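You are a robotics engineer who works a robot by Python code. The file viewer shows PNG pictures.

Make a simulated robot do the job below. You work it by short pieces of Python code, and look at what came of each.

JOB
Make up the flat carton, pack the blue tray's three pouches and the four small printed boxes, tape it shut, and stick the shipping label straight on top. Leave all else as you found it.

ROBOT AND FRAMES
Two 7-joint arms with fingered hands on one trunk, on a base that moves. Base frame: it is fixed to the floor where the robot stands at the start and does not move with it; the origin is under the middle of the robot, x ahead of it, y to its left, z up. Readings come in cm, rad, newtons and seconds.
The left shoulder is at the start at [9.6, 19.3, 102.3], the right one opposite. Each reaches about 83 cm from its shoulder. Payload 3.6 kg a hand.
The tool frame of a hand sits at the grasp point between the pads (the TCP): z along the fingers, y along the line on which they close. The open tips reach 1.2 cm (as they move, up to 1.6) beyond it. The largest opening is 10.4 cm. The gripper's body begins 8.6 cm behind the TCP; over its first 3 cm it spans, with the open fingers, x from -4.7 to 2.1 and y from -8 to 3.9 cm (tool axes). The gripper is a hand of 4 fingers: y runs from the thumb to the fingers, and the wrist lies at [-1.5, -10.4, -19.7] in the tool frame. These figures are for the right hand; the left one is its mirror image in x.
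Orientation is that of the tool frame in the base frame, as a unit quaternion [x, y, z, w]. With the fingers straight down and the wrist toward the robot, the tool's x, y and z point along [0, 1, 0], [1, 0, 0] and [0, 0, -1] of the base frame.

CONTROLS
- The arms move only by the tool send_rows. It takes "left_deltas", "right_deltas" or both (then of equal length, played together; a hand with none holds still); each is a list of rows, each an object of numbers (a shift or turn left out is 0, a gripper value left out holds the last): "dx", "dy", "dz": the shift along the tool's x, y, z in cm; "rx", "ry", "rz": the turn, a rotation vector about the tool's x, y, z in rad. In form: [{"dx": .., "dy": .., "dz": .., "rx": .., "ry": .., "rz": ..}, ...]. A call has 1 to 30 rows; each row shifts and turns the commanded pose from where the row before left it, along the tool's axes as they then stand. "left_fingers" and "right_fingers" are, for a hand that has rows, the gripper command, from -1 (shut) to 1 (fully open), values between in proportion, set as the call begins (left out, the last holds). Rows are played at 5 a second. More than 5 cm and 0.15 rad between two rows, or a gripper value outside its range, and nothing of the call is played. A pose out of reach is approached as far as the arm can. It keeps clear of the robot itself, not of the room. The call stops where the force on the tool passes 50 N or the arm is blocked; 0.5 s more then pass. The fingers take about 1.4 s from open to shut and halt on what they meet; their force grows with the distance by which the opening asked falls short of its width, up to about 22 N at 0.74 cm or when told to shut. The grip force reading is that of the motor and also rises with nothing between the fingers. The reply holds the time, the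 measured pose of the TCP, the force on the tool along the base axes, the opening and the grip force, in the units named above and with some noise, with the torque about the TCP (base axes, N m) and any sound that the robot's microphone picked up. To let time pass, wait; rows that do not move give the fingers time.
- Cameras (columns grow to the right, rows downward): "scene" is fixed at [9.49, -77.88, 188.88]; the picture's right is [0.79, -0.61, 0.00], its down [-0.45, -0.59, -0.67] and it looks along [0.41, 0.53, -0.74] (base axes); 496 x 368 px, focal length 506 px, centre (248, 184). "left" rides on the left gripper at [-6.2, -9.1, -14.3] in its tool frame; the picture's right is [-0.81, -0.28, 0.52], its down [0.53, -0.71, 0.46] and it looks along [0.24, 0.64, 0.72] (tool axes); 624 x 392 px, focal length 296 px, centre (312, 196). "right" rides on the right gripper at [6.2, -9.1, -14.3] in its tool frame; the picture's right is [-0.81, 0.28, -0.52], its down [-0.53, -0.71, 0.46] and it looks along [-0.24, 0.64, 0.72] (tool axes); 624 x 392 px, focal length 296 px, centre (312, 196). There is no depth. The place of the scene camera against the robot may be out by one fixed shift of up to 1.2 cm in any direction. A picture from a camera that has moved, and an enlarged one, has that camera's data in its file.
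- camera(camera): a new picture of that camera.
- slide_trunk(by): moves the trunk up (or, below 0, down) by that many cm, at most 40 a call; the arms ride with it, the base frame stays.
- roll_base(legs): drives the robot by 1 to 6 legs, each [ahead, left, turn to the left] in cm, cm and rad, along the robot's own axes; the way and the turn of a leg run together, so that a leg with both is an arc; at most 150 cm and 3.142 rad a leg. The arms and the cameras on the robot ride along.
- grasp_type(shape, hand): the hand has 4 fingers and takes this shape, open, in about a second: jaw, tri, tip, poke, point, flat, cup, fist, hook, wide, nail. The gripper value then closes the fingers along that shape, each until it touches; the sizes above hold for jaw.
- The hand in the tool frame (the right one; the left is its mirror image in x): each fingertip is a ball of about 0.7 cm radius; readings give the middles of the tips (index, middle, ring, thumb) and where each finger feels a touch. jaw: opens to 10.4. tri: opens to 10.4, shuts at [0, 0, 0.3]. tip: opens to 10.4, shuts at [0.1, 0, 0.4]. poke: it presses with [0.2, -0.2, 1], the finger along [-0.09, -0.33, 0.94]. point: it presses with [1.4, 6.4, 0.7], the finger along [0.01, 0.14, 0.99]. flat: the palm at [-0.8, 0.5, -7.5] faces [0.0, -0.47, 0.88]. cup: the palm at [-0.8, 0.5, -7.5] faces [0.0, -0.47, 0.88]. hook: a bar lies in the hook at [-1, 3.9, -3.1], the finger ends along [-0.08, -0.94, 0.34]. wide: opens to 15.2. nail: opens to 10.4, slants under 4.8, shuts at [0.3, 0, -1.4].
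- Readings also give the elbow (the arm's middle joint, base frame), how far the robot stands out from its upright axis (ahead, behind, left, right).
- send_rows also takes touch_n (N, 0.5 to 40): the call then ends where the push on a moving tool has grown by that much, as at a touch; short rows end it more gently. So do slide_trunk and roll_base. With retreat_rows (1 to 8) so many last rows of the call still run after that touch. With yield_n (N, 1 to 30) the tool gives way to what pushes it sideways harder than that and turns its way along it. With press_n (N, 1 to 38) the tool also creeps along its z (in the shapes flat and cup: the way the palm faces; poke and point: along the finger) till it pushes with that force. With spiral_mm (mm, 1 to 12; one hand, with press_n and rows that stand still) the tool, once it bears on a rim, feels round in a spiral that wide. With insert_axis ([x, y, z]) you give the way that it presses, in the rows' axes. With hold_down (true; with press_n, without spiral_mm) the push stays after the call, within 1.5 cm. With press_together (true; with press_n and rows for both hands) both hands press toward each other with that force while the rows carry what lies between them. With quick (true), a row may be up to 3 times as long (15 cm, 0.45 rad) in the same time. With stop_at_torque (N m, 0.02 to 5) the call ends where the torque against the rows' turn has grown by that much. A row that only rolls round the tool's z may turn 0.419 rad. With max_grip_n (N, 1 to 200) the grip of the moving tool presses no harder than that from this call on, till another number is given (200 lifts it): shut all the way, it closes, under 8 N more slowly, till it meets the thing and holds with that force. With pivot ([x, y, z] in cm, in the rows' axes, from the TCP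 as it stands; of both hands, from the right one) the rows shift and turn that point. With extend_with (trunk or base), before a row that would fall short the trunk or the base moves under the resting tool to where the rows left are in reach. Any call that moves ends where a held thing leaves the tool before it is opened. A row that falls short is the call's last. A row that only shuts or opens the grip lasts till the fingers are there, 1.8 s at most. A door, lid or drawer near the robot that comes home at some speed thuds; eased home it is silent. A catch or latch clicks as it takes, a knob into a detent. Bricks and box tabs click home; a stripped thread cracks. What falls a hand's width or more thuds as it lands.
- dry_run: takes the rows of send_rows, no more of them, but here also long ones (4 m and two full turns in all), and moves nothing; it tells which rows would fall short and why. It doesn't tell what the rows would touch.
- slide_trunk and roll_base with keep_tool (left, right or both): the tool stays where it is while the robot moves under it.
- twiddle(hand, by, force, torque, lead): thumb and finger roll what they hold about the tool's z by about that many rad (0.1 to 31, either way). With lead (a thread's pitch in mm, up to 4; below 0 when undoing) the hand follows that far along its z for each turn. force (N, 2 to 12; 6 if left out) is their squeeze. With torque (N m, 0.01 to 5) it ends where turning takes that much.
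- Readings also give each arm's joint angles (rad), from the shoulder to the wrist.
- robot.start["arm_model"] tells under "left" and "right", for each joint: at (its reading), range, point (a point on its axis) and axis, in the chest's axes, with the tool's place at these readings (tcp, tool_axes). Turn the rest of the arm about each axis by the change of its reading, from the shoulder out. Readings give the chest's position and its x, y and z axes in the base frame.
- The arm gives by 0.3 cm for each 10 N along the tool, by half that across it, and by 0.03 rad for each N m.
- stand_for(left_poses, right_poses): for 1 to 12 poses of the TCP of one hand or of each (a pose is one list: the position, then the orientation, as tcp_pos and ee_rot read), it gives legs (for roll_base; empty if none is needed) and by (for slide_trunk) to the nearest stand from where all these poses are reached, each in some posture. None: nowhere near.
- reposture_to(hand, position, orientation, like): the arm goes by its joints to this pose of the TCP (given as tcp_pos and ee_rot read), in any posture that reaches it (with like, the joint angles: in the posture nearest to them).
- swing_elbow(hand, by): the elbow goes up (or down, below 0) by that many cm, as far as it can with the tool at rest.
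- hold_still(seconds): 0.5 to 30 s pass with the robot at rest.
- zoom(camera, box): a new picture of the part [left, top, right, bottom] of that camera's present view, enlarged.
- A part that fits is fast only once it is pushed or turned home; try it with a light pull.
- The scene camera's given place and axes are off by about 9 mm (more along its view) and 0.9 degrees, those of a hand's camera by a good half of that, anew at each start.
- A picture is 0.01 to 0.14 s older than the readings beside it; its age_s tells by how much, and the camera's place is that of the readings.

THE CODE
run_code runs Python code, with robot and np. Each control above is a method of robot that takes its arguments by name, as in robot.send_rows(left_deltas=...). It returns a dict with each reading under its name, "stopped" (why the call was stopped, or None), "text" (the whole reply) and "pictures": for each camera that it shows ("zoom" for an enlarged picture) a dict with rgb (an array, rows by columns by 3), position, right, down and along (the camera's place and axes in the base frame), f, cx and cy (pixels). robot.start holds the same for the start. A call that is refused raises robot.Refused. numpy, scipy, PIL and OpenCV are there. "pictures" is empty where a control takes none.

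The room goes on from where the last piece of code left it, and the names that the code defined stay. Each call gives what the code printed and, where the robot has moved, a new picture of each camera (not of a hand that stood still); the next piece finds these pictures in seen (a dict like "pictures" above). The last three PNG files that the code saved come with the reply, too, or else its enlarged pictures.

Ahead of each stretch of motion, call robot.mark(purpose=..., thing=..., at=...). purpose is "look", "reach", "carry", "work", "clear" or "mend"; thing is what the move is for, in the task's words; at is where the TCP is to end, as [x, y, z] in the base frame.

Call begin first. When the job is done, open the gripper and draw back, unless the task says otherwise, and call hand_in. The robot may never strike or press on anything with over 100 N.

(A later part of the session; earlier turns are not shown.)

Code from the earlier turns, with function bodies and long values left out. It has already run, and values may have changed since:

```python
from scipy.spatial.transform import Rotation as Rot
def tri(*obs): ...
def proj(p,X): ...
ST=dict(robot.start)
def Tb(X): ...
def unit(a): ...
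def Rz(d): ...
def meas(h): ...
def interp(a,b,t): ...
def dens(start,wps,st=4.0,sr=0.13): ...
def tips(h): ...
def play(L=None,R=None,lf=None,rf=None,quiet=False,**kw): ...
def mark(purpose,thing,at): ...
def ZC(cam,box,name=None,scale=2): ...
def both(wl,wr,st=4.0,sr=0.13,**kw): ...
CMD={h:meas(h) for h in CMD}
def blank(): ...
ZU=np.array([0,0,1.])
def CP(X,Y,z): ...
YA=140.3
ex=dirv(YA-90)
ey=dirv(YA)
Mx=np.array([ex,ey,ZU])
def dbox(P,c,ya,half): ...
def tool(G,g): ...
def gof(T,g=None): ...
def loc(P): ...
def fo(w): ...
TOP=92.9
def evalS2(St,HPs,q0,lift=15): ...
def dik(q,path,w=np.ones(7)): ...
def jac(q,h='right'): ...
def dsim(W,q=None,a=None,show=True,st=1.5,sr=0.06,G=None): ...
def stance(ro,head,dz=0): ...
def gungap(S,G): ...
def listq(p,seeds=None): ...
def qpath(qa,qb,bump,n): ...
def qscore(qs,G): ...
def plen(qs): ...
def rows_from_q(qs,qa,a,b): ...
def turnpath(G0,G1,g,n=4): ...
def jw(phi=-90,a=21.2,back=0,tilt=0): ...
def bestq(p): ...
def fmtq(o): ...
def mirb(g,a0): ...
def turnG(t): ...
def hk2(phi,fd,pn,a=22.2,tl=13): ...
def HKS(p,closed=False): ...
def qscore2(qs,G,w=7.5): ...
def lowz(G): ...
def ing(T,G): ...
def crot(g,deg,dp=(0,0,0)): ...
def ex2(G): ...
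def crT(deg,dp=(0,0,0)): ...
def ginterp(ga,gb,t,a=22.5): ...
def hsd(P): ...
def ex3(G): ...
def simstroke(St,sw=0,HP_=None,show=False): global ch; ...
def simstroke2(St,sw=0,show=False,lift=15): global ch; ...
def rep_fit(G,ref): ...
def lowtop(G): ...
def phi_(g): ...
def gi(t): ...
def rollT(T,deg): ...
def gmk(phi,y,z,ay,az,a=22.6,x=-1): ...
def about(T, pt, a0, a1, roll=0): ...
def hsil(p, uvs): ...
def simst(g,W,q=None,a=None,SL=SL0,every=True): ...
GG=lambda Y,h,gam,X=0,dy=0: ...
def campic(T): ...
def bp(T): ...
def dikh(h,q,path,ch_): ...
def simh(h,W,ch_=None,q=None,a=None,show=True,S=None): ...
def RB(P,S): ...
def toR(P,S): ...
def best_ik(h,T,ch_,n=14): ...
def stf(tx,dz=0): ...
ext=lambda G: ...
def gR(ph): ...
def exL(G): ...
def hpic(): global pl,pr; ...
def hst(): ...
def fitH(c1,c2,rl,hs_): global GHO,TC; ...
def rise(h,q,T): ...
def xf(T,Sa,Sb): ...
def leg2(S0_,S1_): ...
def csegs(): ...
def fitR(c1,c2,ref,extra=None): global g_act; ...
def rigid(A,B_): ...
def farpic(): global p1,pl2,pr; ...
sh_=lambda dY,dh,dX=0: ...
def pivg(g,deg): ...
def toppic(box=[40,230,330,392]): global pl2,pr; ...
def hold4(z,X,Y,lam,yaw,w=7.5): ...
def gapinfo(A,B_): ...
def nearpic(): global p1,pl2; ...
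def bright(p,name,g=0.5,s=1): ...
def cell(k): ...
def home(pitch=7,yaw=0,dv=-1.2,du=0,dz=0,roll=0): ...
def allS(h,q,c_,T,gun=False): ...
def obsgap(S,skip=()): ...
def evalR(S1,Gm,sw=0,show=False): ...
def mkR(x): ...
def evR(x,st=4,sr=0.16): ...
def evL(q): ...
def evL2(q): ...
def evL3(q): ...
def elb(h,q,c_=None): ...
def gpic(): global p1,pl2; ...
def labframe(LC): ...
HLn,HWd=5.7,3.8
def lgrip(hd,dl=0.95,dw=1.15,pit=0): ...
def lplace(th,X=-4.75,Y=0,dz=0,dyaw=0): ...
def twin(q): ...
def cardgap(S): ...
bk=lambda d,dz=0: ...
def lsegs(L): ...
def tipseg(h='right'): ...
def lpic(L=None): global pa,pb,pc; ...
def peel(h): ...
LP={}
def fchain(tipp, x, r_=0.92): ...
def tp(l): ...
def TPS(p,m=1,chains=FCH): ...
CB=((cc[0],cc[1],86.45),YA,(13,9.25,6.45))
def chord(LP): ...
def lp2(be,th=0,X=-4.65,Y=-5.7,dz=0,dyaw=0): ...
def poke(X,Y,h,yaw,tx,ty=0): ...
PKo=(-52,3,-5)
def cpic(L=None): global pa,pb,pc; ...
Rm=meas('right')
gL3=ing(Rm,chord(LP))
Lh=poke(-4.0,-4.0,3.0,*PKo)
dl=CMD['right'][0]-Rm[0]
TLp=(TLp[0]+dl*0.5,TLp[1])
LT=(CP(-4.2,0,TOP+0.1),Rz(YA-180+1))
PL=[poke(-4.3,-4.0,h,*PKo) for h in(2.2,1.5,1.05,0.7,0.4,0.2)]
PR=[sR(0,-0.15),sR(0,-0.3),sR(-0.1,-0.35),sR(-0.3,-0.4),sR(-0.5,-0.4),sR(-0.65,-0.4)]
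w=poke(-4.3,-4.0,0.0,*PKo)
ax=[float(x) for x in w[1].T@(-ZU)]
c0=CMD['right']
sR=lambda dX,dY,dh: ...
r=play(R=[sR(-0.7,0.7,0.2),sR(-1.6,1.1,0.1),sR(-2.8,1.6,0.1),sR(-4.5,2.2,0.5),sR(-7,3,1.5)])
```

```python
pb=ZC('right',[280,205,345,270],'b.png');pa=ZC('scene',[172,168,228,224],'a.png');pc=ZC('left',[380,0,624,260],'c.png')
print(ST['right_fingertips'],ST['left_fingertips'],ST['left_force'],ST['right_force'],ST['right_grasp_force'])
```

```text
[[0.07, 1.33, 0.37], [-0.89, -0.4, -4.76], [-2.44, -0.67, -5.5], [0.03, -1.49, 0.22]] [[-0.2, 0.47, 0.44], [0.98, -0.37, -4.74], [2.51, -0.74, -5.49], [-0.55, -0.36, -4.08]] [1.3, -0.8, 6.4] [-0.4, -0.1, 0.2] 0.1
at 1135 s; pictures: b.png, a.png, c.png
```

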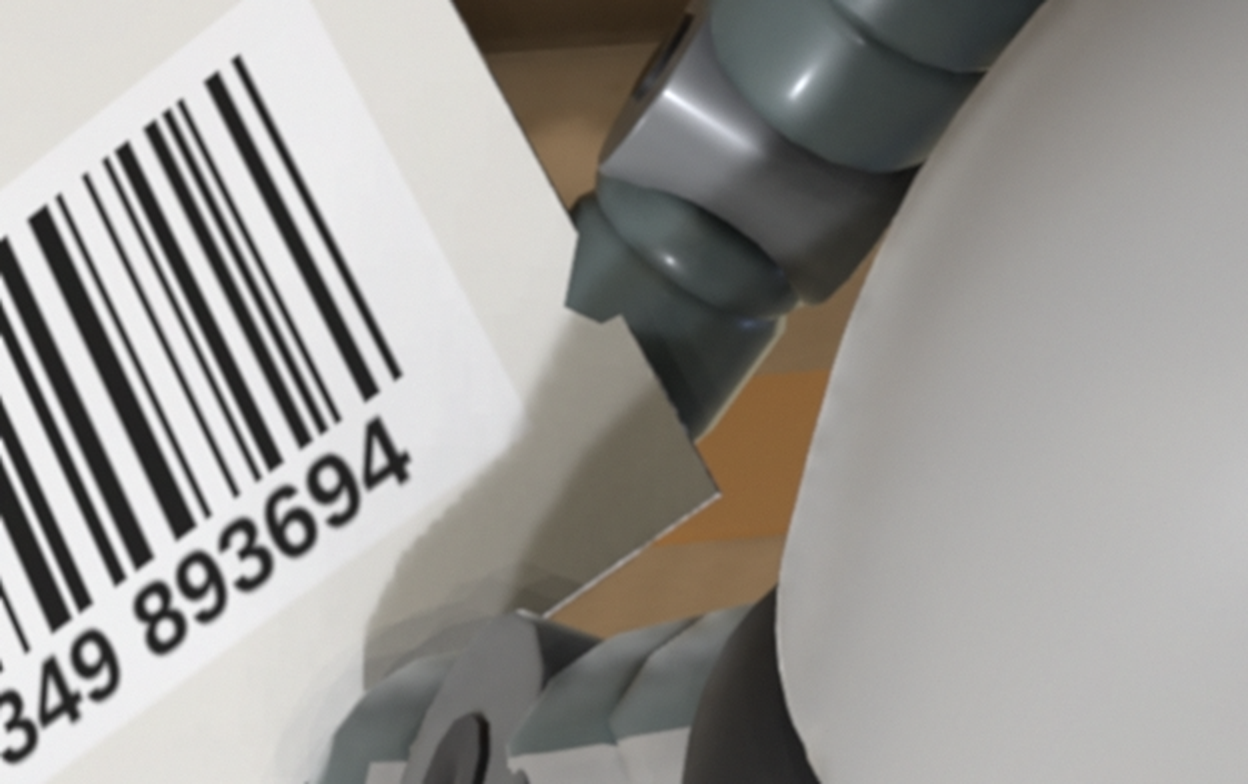

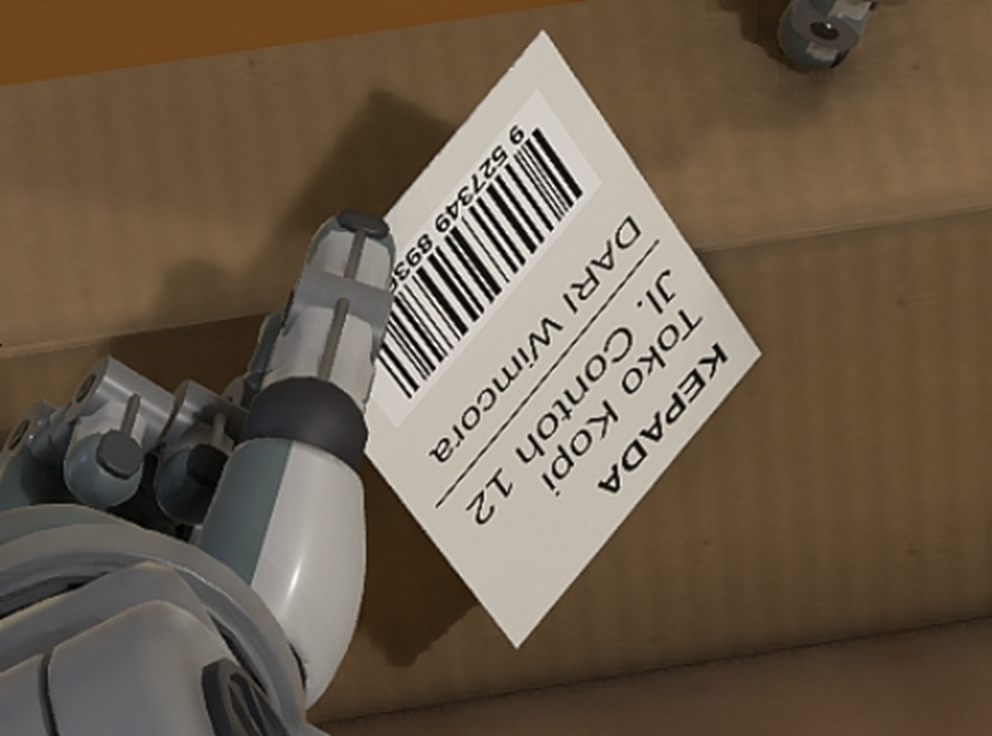

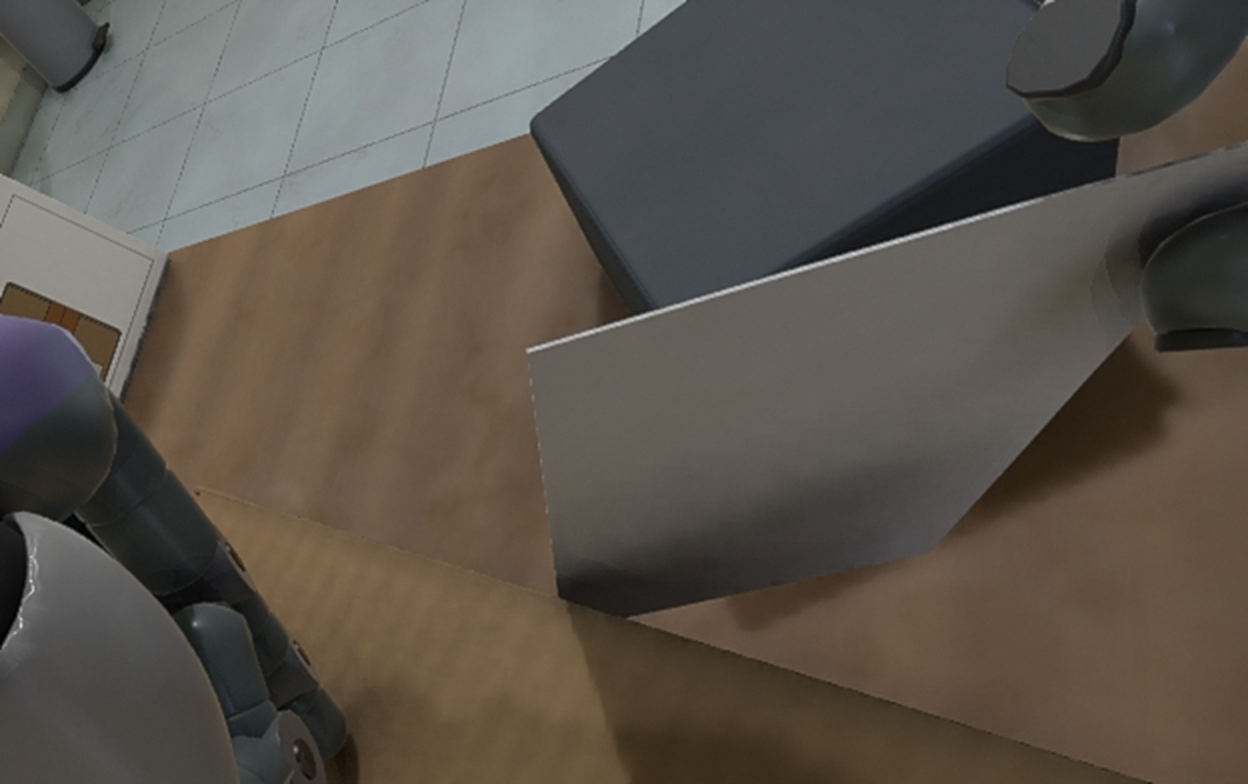

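```python
pb2=ZC('right',[170,110,350,320],'b.png')
D_=tri((pa,543,31),(pc,527,351));B_=tri((pa,517,648),(pc,935,549));print(loc(D_[0])-[0,0,TOP],D_[1],loc(B_[0])-[0,0,TOP],B_[1])
print([np.round(proj(pb2,x[0])[:2]) for x in(D_,B_)]);print('tips',[(loc(t)-[0,0,TOP]).round(2) for t in tips('right')])
```

```text
[-9.8   1.16  7.46] [0.06, 0.06] [-13.69   3.13  -5.45] [0.15, 0.15]
[array([542., 724.]), array([614.,  56.])]
tips [array([-13.55,   6.32,   4.16]), array([-18.23,   8.41,   6.14]), array([-18.41,   9.85,   7.1 ]), array([-14.19,   5.21,   6.68])]
at 1135 s; pictures: b.png
```

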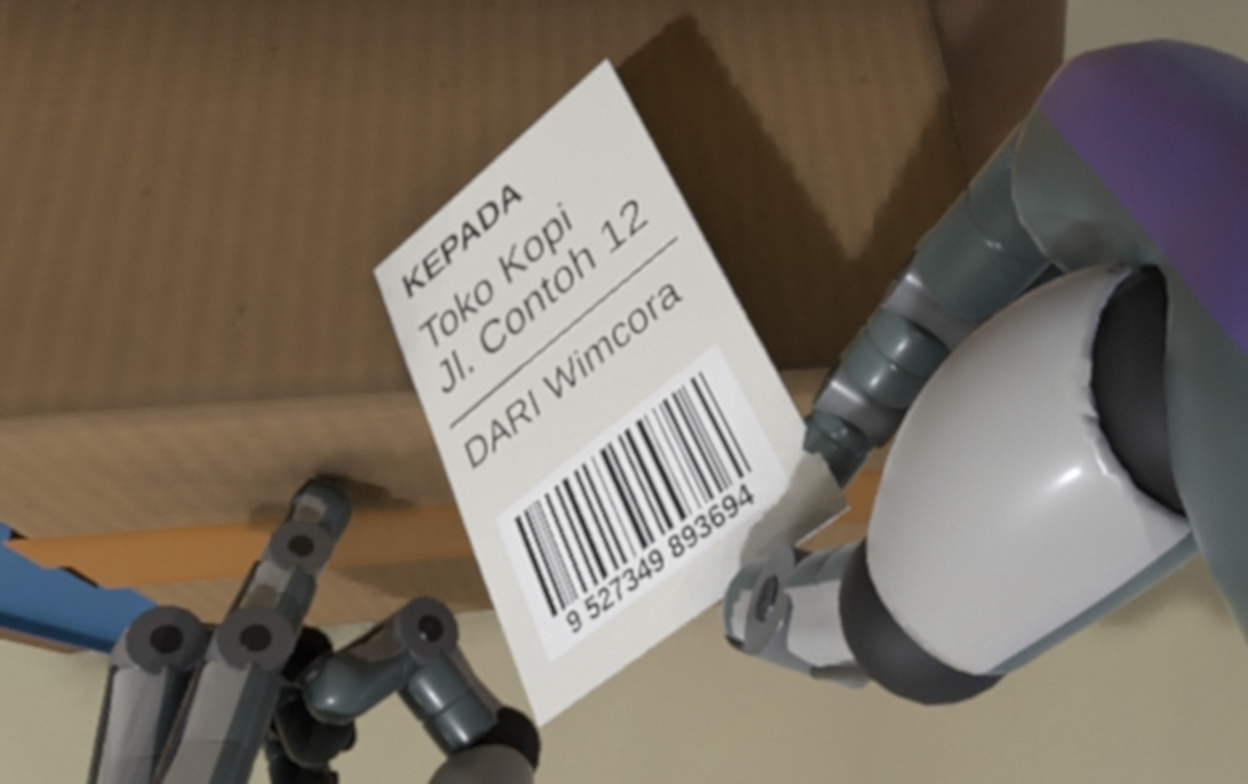

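```python
A_=tri((pa,762,354),(pb2,373,270));D_=tri((pa,543,31),(pc,527,351),(pb2,540,726));B_=tri((pa,517,648),(pc,935,549),(pb2,607,58))
Cq=B_[0]+D_[0]-A_[0]
for n,X in(('A',A_[0]),('B',B_[0]),('C',Cq),('D',D_[0])):print(n,(loc(X)-[0,0,TOP]).round(2))
print(A_[1],B_[1],D_[1],np.round(proj(pb2,Cq)[:2]))
l=unit(A_[0]-D_[0]);w=unit(A_[0]-B_[0]);print('l',Mx@l,'w',Mx@w,'n',Mx@np.cross(l,w),np.linalg.norm(A_[0]-D_[0]),np.linalg.norm(A_[0]-B_[0]))
Rm=meas('right');print('in tool: C',(Cq-Rm[0])@Rm[1],'l',l@Rm[1],'w',w@Rm[1],'n',np.cross(l,w)@Rm[1])
```

```text
A [-9.05 -2.58 -3.15]
B [-13.68   3.08  -5.43]
C [-14.43   6.8    5.19]
D [-9.8   1.14  7.47]
[0.0, 0.0] [0.1, 0.2, 0.1] [0.05, 0.08, 0.03] [860. 502.]
l [ 0.07 -0.33 -0.94] w [ 0.6  -0.74  0.3 ] n [-0.79 -0.59  0.15] 11.279244438624731 7.658142697823575
in tool: C [-0.49  0.46 -0.63] l [0.68 0.71 0.19] w [ 0.25 -0.47  0.85] n [ 0.69 -0.53 -0.49]
at 1135 s; pictures: none, as the robot has not moved
```

```python
mark('mend','shipping label: pinch it again',CMD['right'][0])
w=CMD['right']
r=play(R=[w]*5,rf=-1,max_grip_n=6);print(ST['right_fingertips'])
pa=ZC('scene',[165,160,245,232],'a.png');pb=ZC('right',[130,110,370,330],'b.png');pc=ZC('left',[330,0,624,260],'c.png')
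```

```text
t 1137.4 stopped: None
  right p [46.62  2.8  98.24] err [-0.06 -0.22 -0.08] 0.2deg F [ 0.36 -0.34 -1.  ] M [-0.01  0.02  0.  ] gap 0.59 grip 4.4 
      q [ 1.49  0.72 -1.21  2.12 -2.29  0.8   0.98] elbow [ 31.01 -42.35 103.9 ]
  > left_mean force: [0.89, -0.75, 5.73]
  > left_still pressing with: 6
  > left_touch: [[-0.47, 0.25, 1.16], -, -, -]
  > right_mean force: [-0.01, -0.12, -0.16]
  > right_touch: [[0.27, 0.45, 0.26], -, -, [0.03, 0.31, 0.39]]
  > right joints allow a turn about the tool's z of: [3.316, -0.873]
  > stops so far: 1
[[0.05, 1.01, 0.32], [-0.87, -0.23, -5.33], [-2.47, -0.51, -6.06], [-0.03, -0.39, 0.21]]
at 1137 s; pictures: scene, right, a.png, b.png, c.png
```

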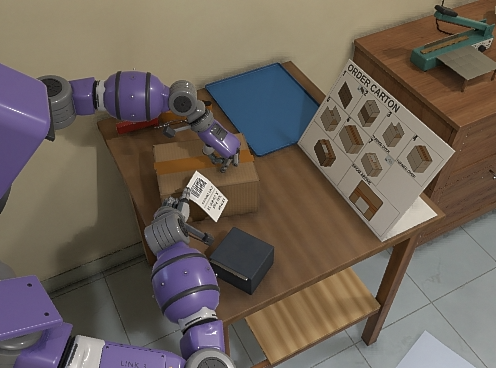

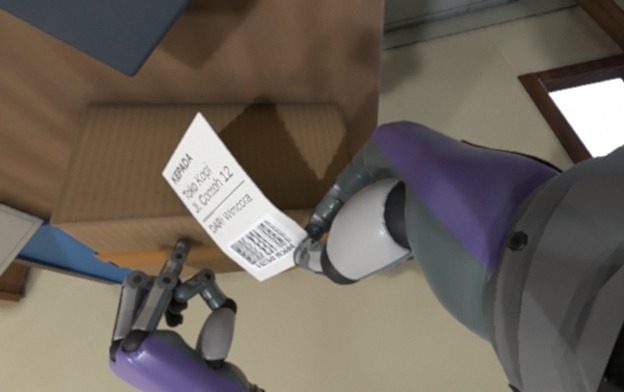

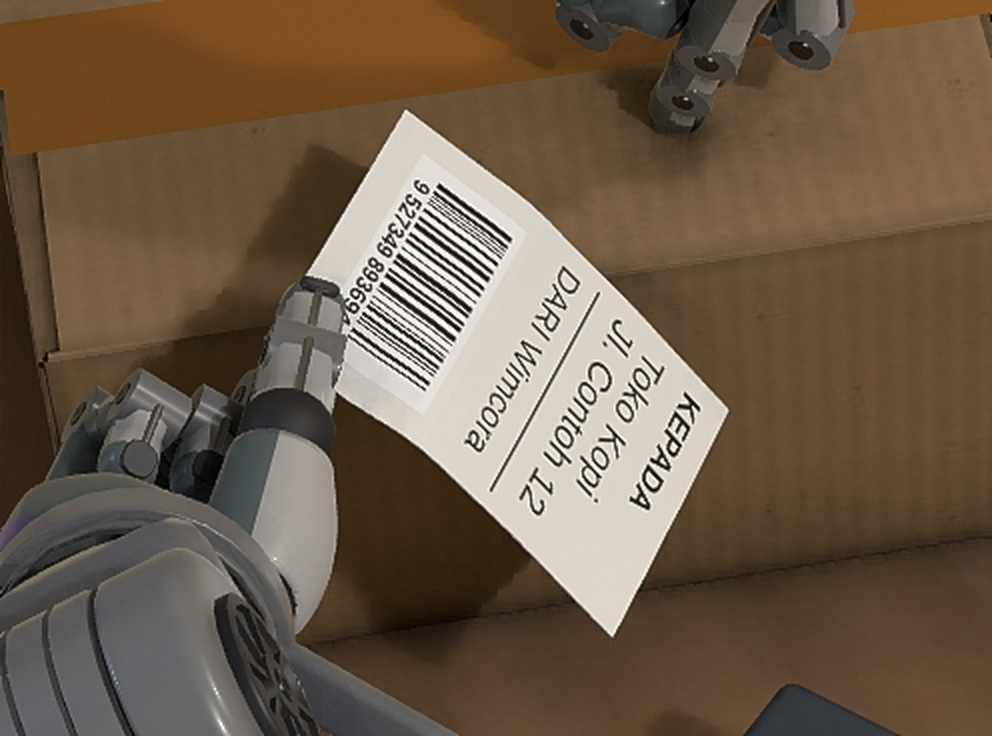

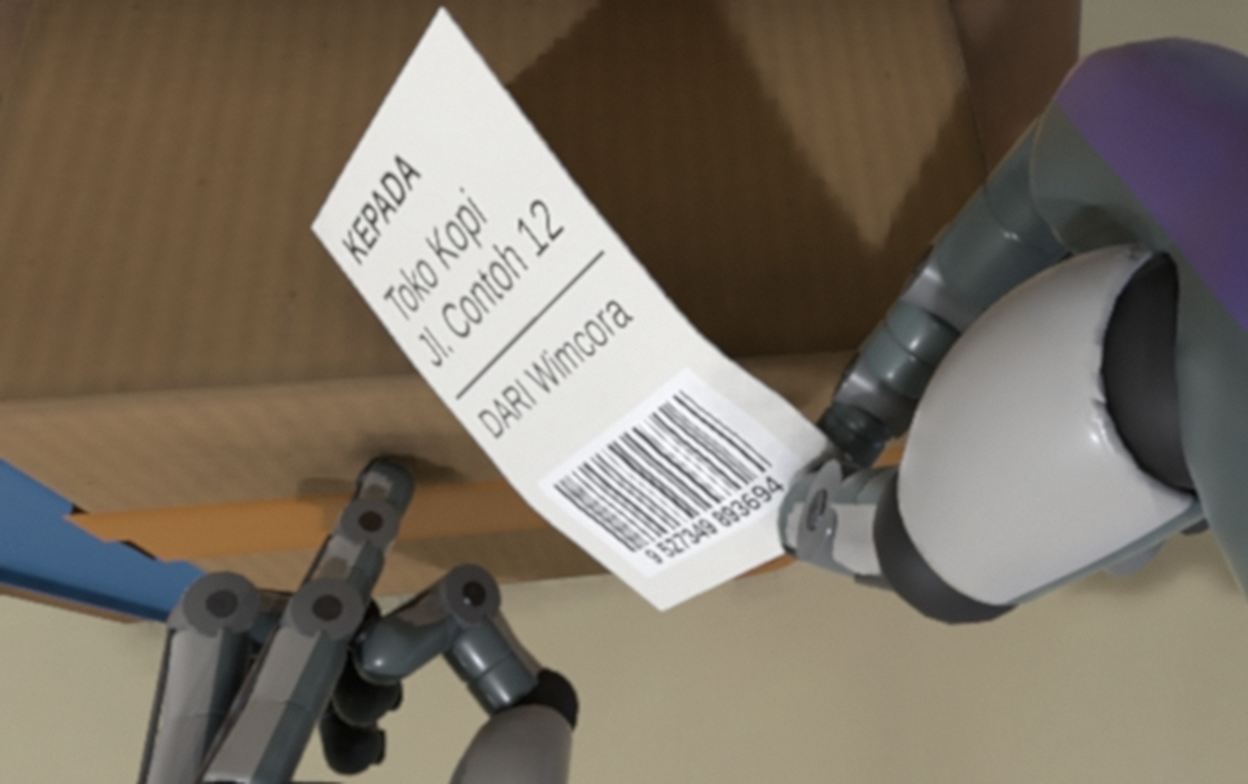

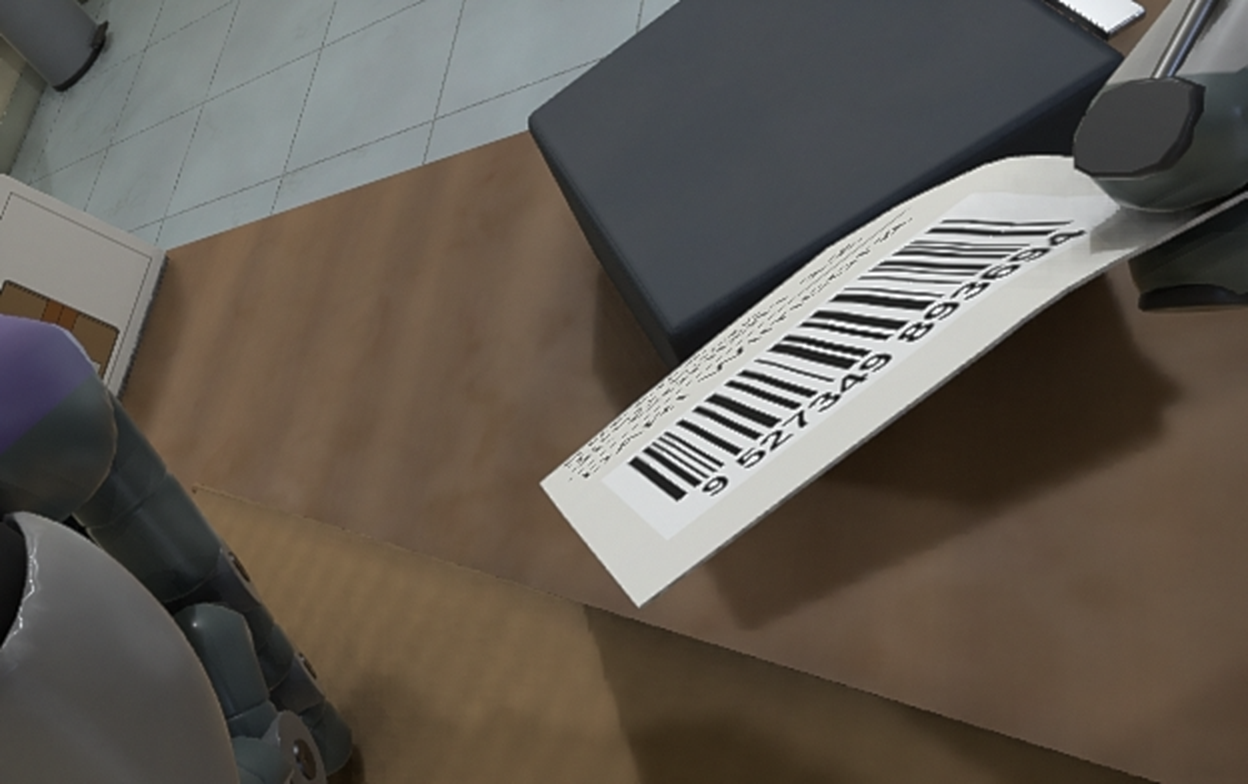

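```python
ob={'A':[(pa,729,409),(pb,311,227)],'B':[(pa,613,638),(pb,443,7)],'D':[(pa,406,110),(pb,663,611),(pc,641,607)],'hL':[(pa,523,197),(pb,530,497),(pc,540,484)],'hR':[(pa,413,443),(pb,700,335)]}
Rm=meas('right')
for k,o in ob.items():
    X,e=tri(*o);LP[k]=X;print(k,(loc(X)-[0,0,TOP]).round(2),e,((X-Rm[0])@Rm[1]).round(2))
Cq=LP['D']-(LP['A']-LP['B']);l1=unit(LP['hL']-LP['D']);w1=unit(LP['A']-LP['B']);n1=unit(np.cross(l1,w1))
print('seg1 in tool l',l1@Rm[1],'w',w1@Rm[1],'n',n1@Rm[1])
for t in(tips('right')[0],tips('right')[3]):print('tip rel C',[(round(float((np.array(t)-Cq)@v),2)) for v in(l1,w1,n1)])
gL4=ing(Rm,chord(LP))
for be in(20,26,32,40):
    print(be,[(th,round(float((dbox(TPS(tool(lp2(be,th,X=-4.15),gL4))[:,:3],*CB)-TPS(tool(lp2(be,th,X=-4.15),gL4))[:,3]).min()),2),round(float(tool(lp2(be,th),gL4)[0][2]-TOP),1)) for th in(0,8,16)], (Mx@tool(lp2(be,0),gL4)[1][:,2]).round(2))
pz=ZC('right',[280,210,345,275],'b.png');pz2=ZC('left',[540,20,624,110],'c.png');blank()
```

```text
A [-11.86  -4.14  -2.26] [0.0, 0.0] [10.93  2.86  6.07]
B [-18.51  -0.28  -2.13] [0.04, 0.04] [10.09  3.17 -1.57]
D [-7.8   2.86  5.61] [0.05, 0.03, 0.08] [ 0.16 -0.4   6.99]
hL [-9.57  0.11  3.66] [0.28, 0.32, 0.3] [ 3.93 -0.16  6.47]
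hR [-15.85   3.73   2.84] [0.05, 0.05] [ 3.59  0.95 -0.74]
seg1 in tool l [ 0.99  0.06 -0.14] w [ 0.11 -0.04  0.99] n [ 0.06 -1.   -0.05]
tip rel C [0.65, 1.0, -1.1]
tip rel C [0.5, 0.94, 0.29]
20 [(0, 0.55, 3.7), (8, 1.82, 4.7), (16, 3.12, 5.6)] [ 0.99  0.1  -0.04]
26 [(0, 1.39, 4.8), (8, 2.69, 5.7), (16, 3.98, 6.6)] [ 0.99  0.1  -0.03]
32 [(0, 2.27, 5.7), (8, 3.55, 6.6), (16, 4.81, 7.5)] [ 0.99  0.11 -0.02]
40 [(0, 3.44, 6.9), (8, 4.65, 7.8), (16, 5.85, 8.6)] [ 0.99  0.11 -0.  ]
at 1137 s; pictures: b.png, c.png, x.png
```

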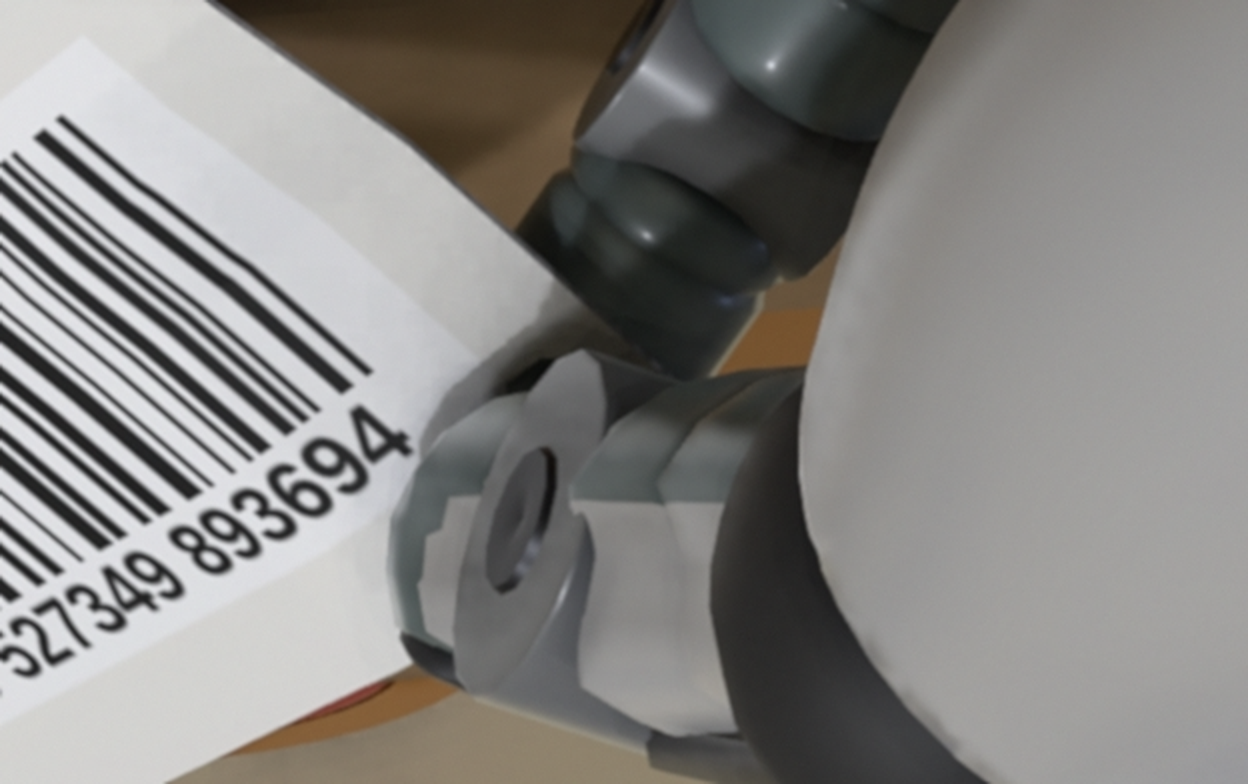

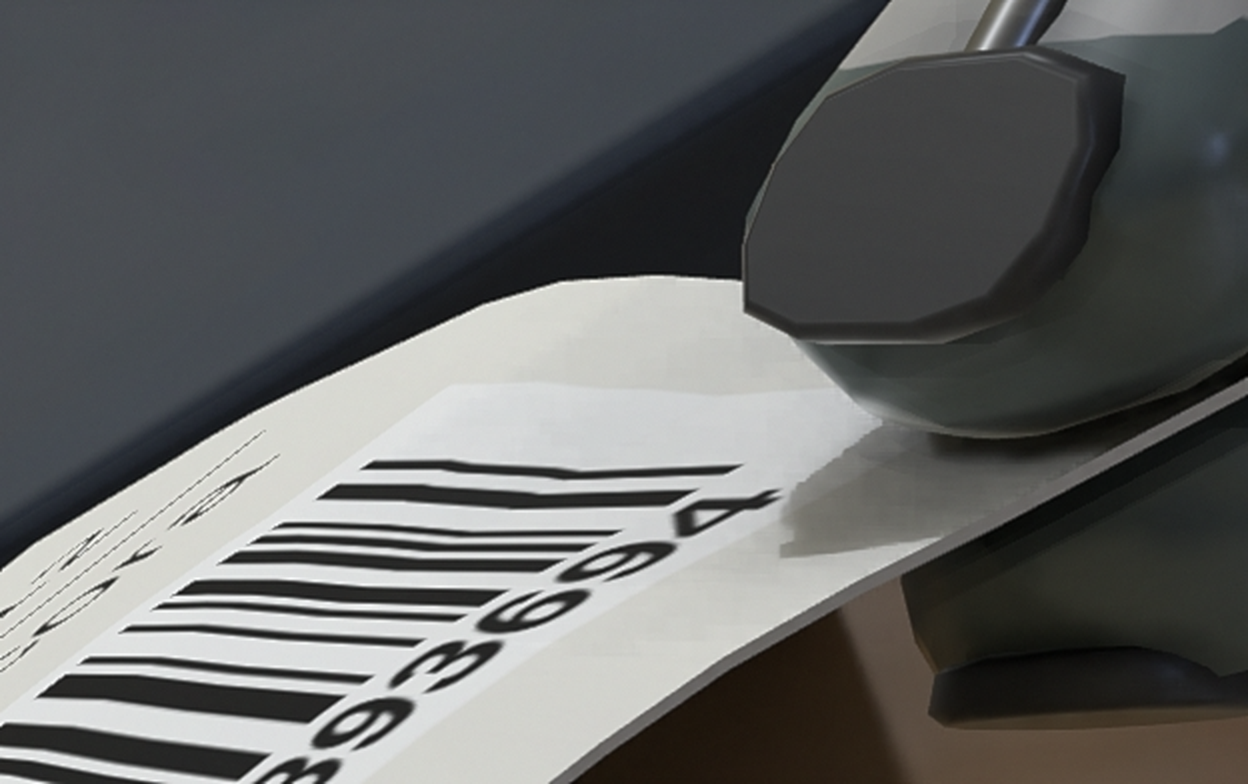

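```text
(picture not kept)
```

```python
BE=22;TLp=tool(lp2(BE,1,X=-4.15,Y=-5.75,dz=0.12,dyaw=0.8),gL4);c0=CMD['right']
WR=[(c0[0]+[0,0,5],c0[1]),(interp(c0,TLp,0.6)[0]+[0,0,5],interp(c0,TLp,0.6)[1]),(TLp[0]+[0,0,2.0],TLp[1])]
qR=np.array(ST['right_joint angles']);simh('right',WR+[TLp])
for p in dens(c0,WR,1.5,0.07)[::2]:
    L_=gof(p,gL4);print([(loc(L_[0]+s*HWd*L_[1][:,1])-[0,0,TOP]).round(1).tolist() for s in(1,-1)])
mark('mend','shipping label: lay it on the carton again',TLp[0])
Lm=meas('left');CMD['left']=(Lm[0],poke(0,0,0,*PKo)[1])
r=both([poke(-3.5,-4,4.5,*PKo)],[WR[0]],st=1.6,sr=0.07,quiet=True);CMD['left']=(meas('left')[0],CMD['left'][1]);print(r['stopped'],loc(tips('left')[0])-[0,0,TOP])
if not r['stopped']:
    r=both([poke(-1,-4.5,8,*PKo),poke(-1.5,-4.5,6.5,*PKo)],WR[1:],st=1.8,sr=0.07);print(ST['right_fingertips'])
cpic(LT)
```

```text
right [ 47.   3. 103.] [ 1.6  0.7 -1.2  2.2 -2.2  0.9  1. ] e0.0 m0.36 (18.3, 'label') elb [ 32. -42. 106.]
   right [ 49.   6. 103.] [ 1.7  0.6 -1.3  1.9 -1.8  0.8  0.3] e0.0 m0.40 (19.4, 'label') elb [ 34. -40. 109.]
   right [50.  9. 99.] [ 1.7  0.5 -1.3  1.7 -1.6  0.8 -0.1] e0.0 m0.67 (16.6, 'label') elb [ 35. -37. 108.]
   right [50.  9. 97.] [ 1.7  0.5 -1.3  1.7 -1.7  0.8 -0.2] e0.0 m0.85 (15.0, 'label') elb [ 35. -37. 107.]
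[[-11.6, -4.1, -0.9], [-18.2, -0.3, -0.9]]
[[-11.6, -4.1, 1.6], [-18.2, -0.3, 1.6]]
[[-10.5, -4.4, 3.1], [-17.3, -1.0, 3.1]]
[[-8.3, -5.0, 3.6], [-15.4, -2.3, 3.5]]
[[-6.0, -5.4, 4.1], [-13.4, -3.5, 3.9]]
[[-3.7, -5.6, 3.8], [-11.3, -4.5, 3.7]]
[[-1.5, -5.7, 2.7], [-9.1, -5.4, 2.7]]
None [-3.47 -3.93  5.09]
t 1141.2 stopped: None
  left p [ 60.67  11.75 100.34] err [ 0.07  0.05 -0.12] 0.2deg F [-0.4   0.54  0.3 ] M [0.   0.03 0.01] gap 0.01 grip 0.1 
      q [ 2.17  0.4  -1.66  0.88 -1.16  1.07  2.42] elbow [ 26.17  24.59 119.46]
  right p [50.28  8.52 99.44] err [-0.14 -0.05  0.23] 0.2deg F [1.12 0.59 0.6 ] M [-0.01 -0.02  0.01] gap 0.2 grip 4.9 
      q [ 1.72  0.54 -1.29  1.68 -1.64  0.83 -0.14] elbow [ 34.92 -36.6  108.2 ]
  > right_touch: [[0.1, 0.42, 0.28], -, -, [0.03, 0.22, 0.27]]
  > left joints allow a turn about the tool's z of: [0.175, -0.349]
  > right joints allow a turn about the tool's z of: [5.061, -1.047]
  > stops so far: 1
[[0.05, 0.88, 0.21], [-0.88, -0.3, -5.66], [-2.52, -0.58, -6.25], [-0.03, -0.39, 0.21]]
at 1141 s; pictures: scene, right, left, a.png, b.png, c.png
```

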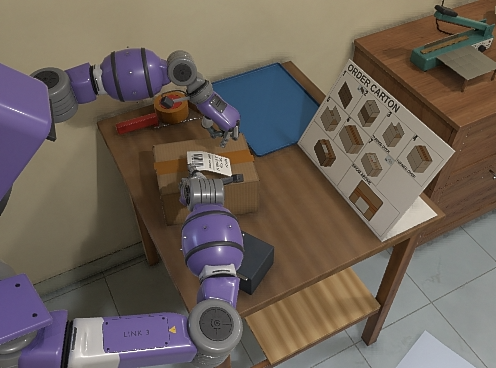

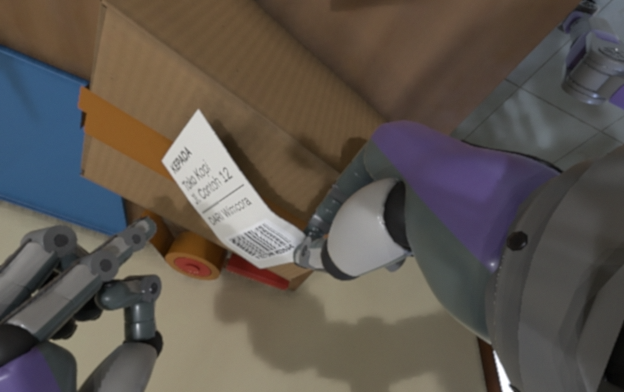

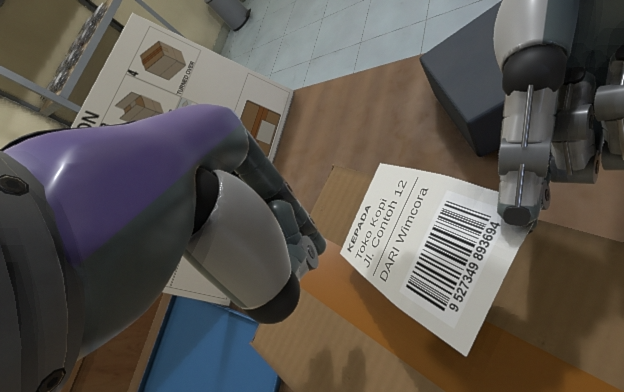

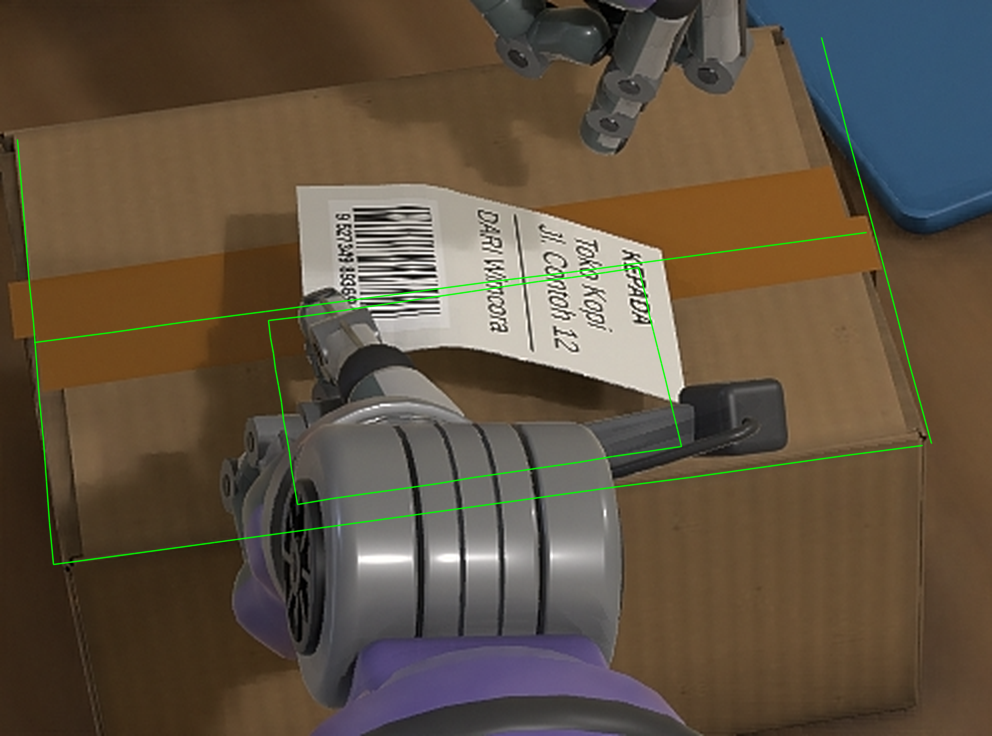

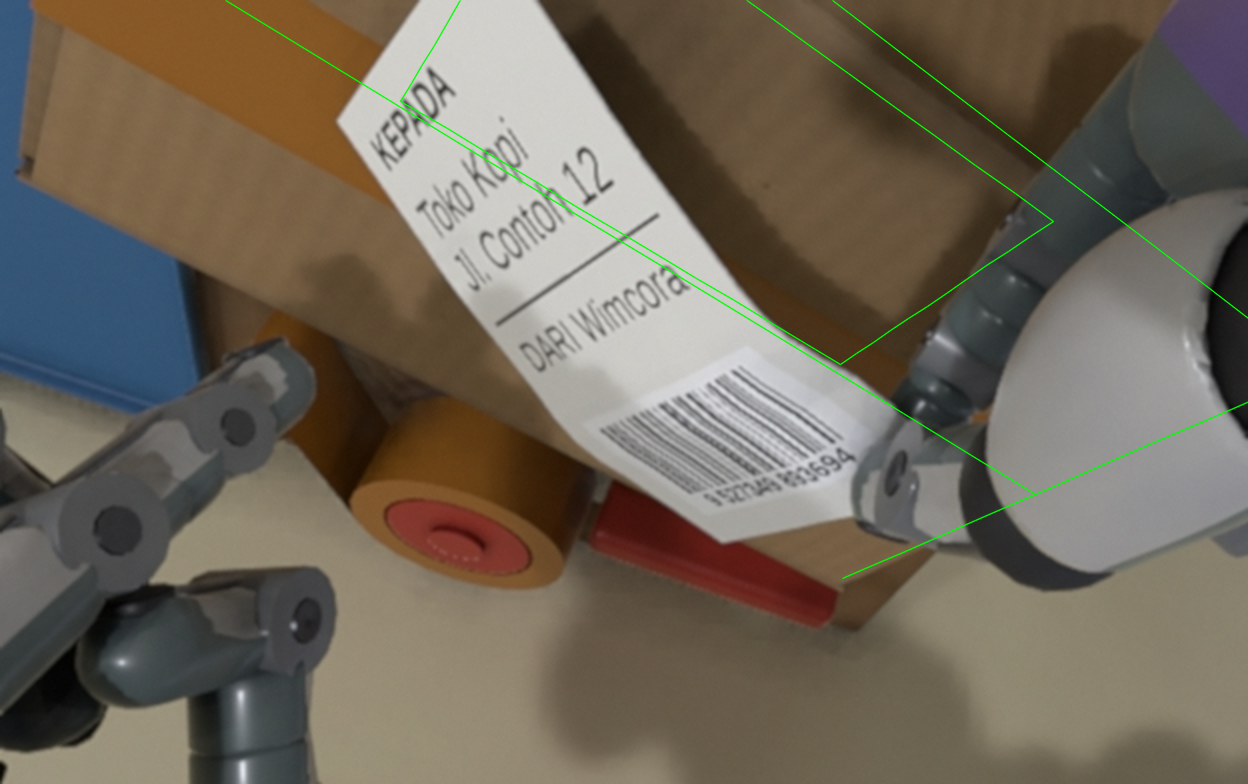

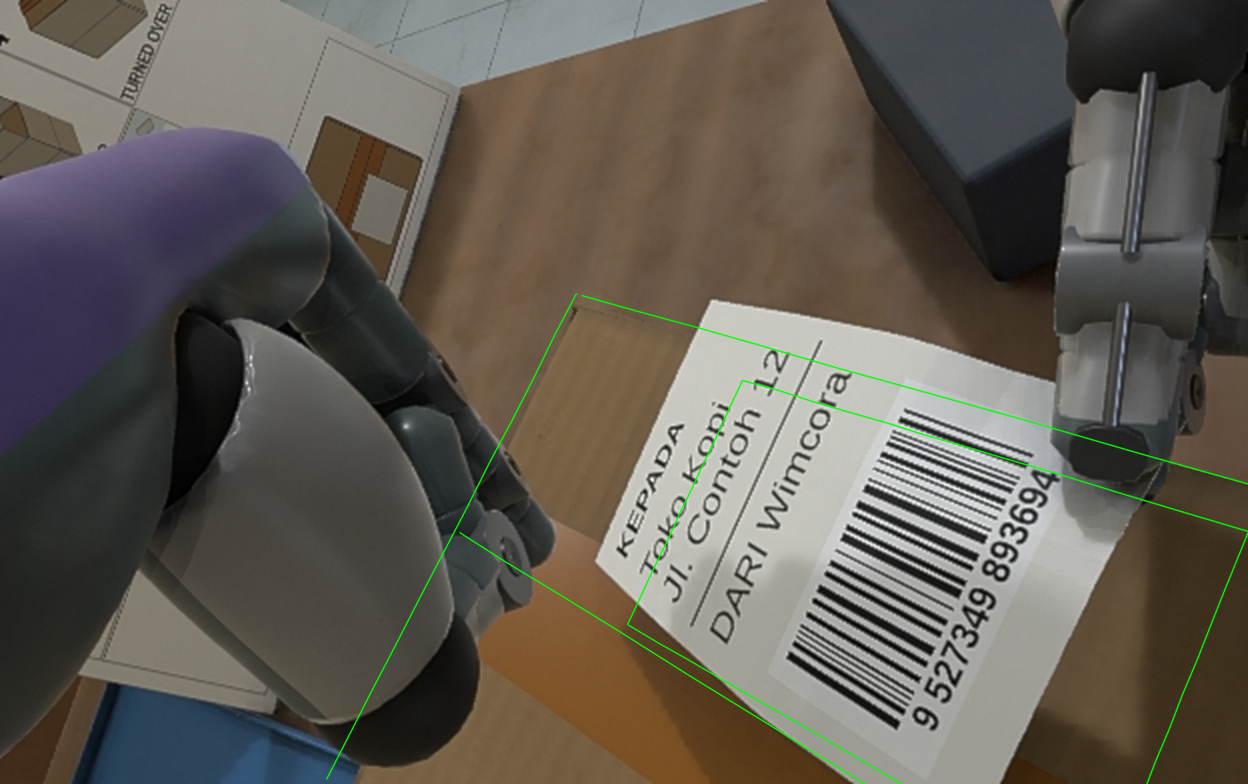

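```python
pb2=ZC('right',[140,90,360,290],'b.png');pc2=ZC('left',[320,140,560,380],'c.png');blank()
```

```text
at 1141 s; pictures: b.png, c.png, x.png
```

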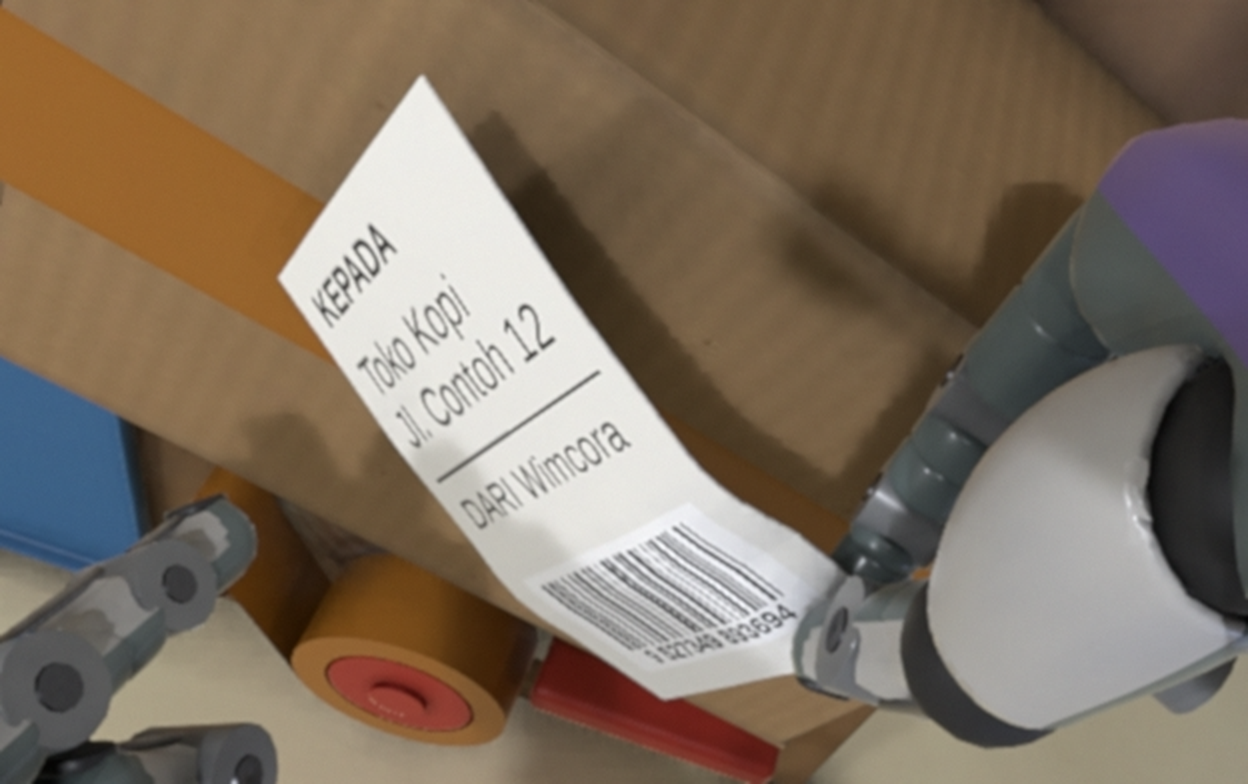

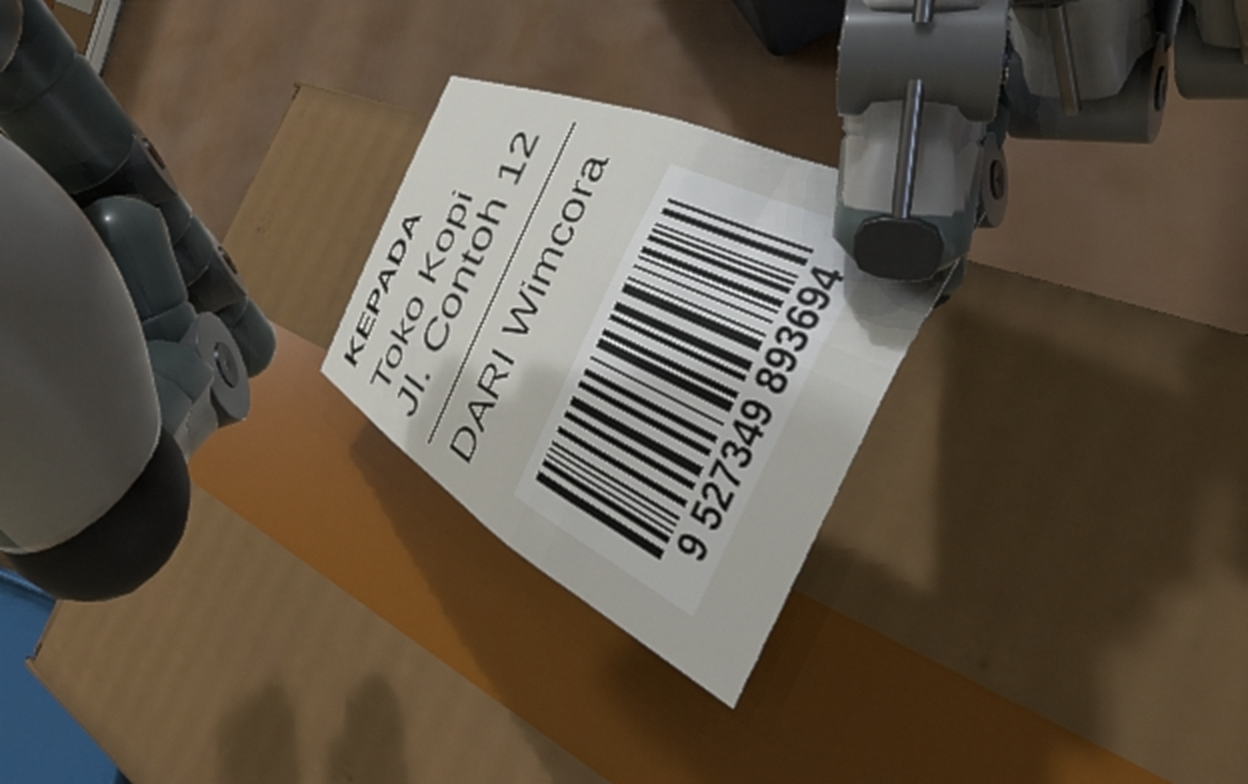

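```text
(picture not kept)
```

```python
ob={'A':[(pa,660,249),(pb2,277,278),(pc2,320,372)],'B':[(pb2,422,74),(pc2,452,75)],'D':[(pa,296,186),(pb2,665,700),(pc2,734,709)]}
for k,o in ob.items():
    X,e=tri(*o);LP[k]=X;print(k,(loc(X)-[0,0,TOP]).round(2),e)
LP['A']=tri(*ob['A'][1:])[0];LP['D']=tri(*ob['D'][1:])[0];print([(loc(LP[k])-[0,0,TOP]).round(2) for k in 'ABD'])
a_,b2,d_=[loc(LP[k]) for k in 'ABD']
print('far edge yaw',np.degrees(np.arctan2((a_-b2)[1],(a_-b2)[0])),'long edge yaw',np.degrees(np.arctan2((a_-d_)[0],-(a_-d_)[1])))
Rm=meas('right');gL5=ing(Rm,chord(LP));print(np.degrees(Rot.from_matrix(gL5[1]@gL4[1].T).as_rotvec()),gL5[0],gL4[0])
for be in(18,20,22,24):
  for th in(1,4):
    T=tool(lp2(be,th,X=-4.15,Y=-5.75,dz=0.12,dyaw=0.8),gL5);S_=TPS(T);print(be,th,round(float((dbox(S_[:,:3],*CB)-S_[:,3]).min()),2),loc(T[0])-[0,0,TOP])
```

```text
A [-1.44 -6.23  2.05] [0.1, 0.12, 0.03]
B [-8.91 -5.87  3.21] [0.04, 0.04]
D [-0.43  4.34  5.58] [0.09, 0.07, 0.02]
[array([-1.41, -6.23,  2.1 ]), array([-8.91, -5.87,  3.21]), array([-0.41,  4.32,  5.63])]
far edge yaw -2.7480881800537524 long edge yaw -5.414702070955664
[5.74 3.28 6.15] [-10.71  -3.35   0.01] [-10.72  -3.14   0.06]
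18 1 0.2 [-7.64  4.37  3.56]
18 4 0.62 [-7.63  4.32  3.93]
20 1 0.42 [-7.64  4.25  3.92]
20 4 0.87 [-7.63  4.19  4.28]
22 1 0.67 [-7.64  4.11  4.26]
22 4 1.14 [-7.63  4.05  4.63]
24 1 0.94 [-7.64  3.96  4.61]
24 4 1.43 [-7.63  3.89  4.97]
at 1141 s; pictures: none, as the robot has not moved
```

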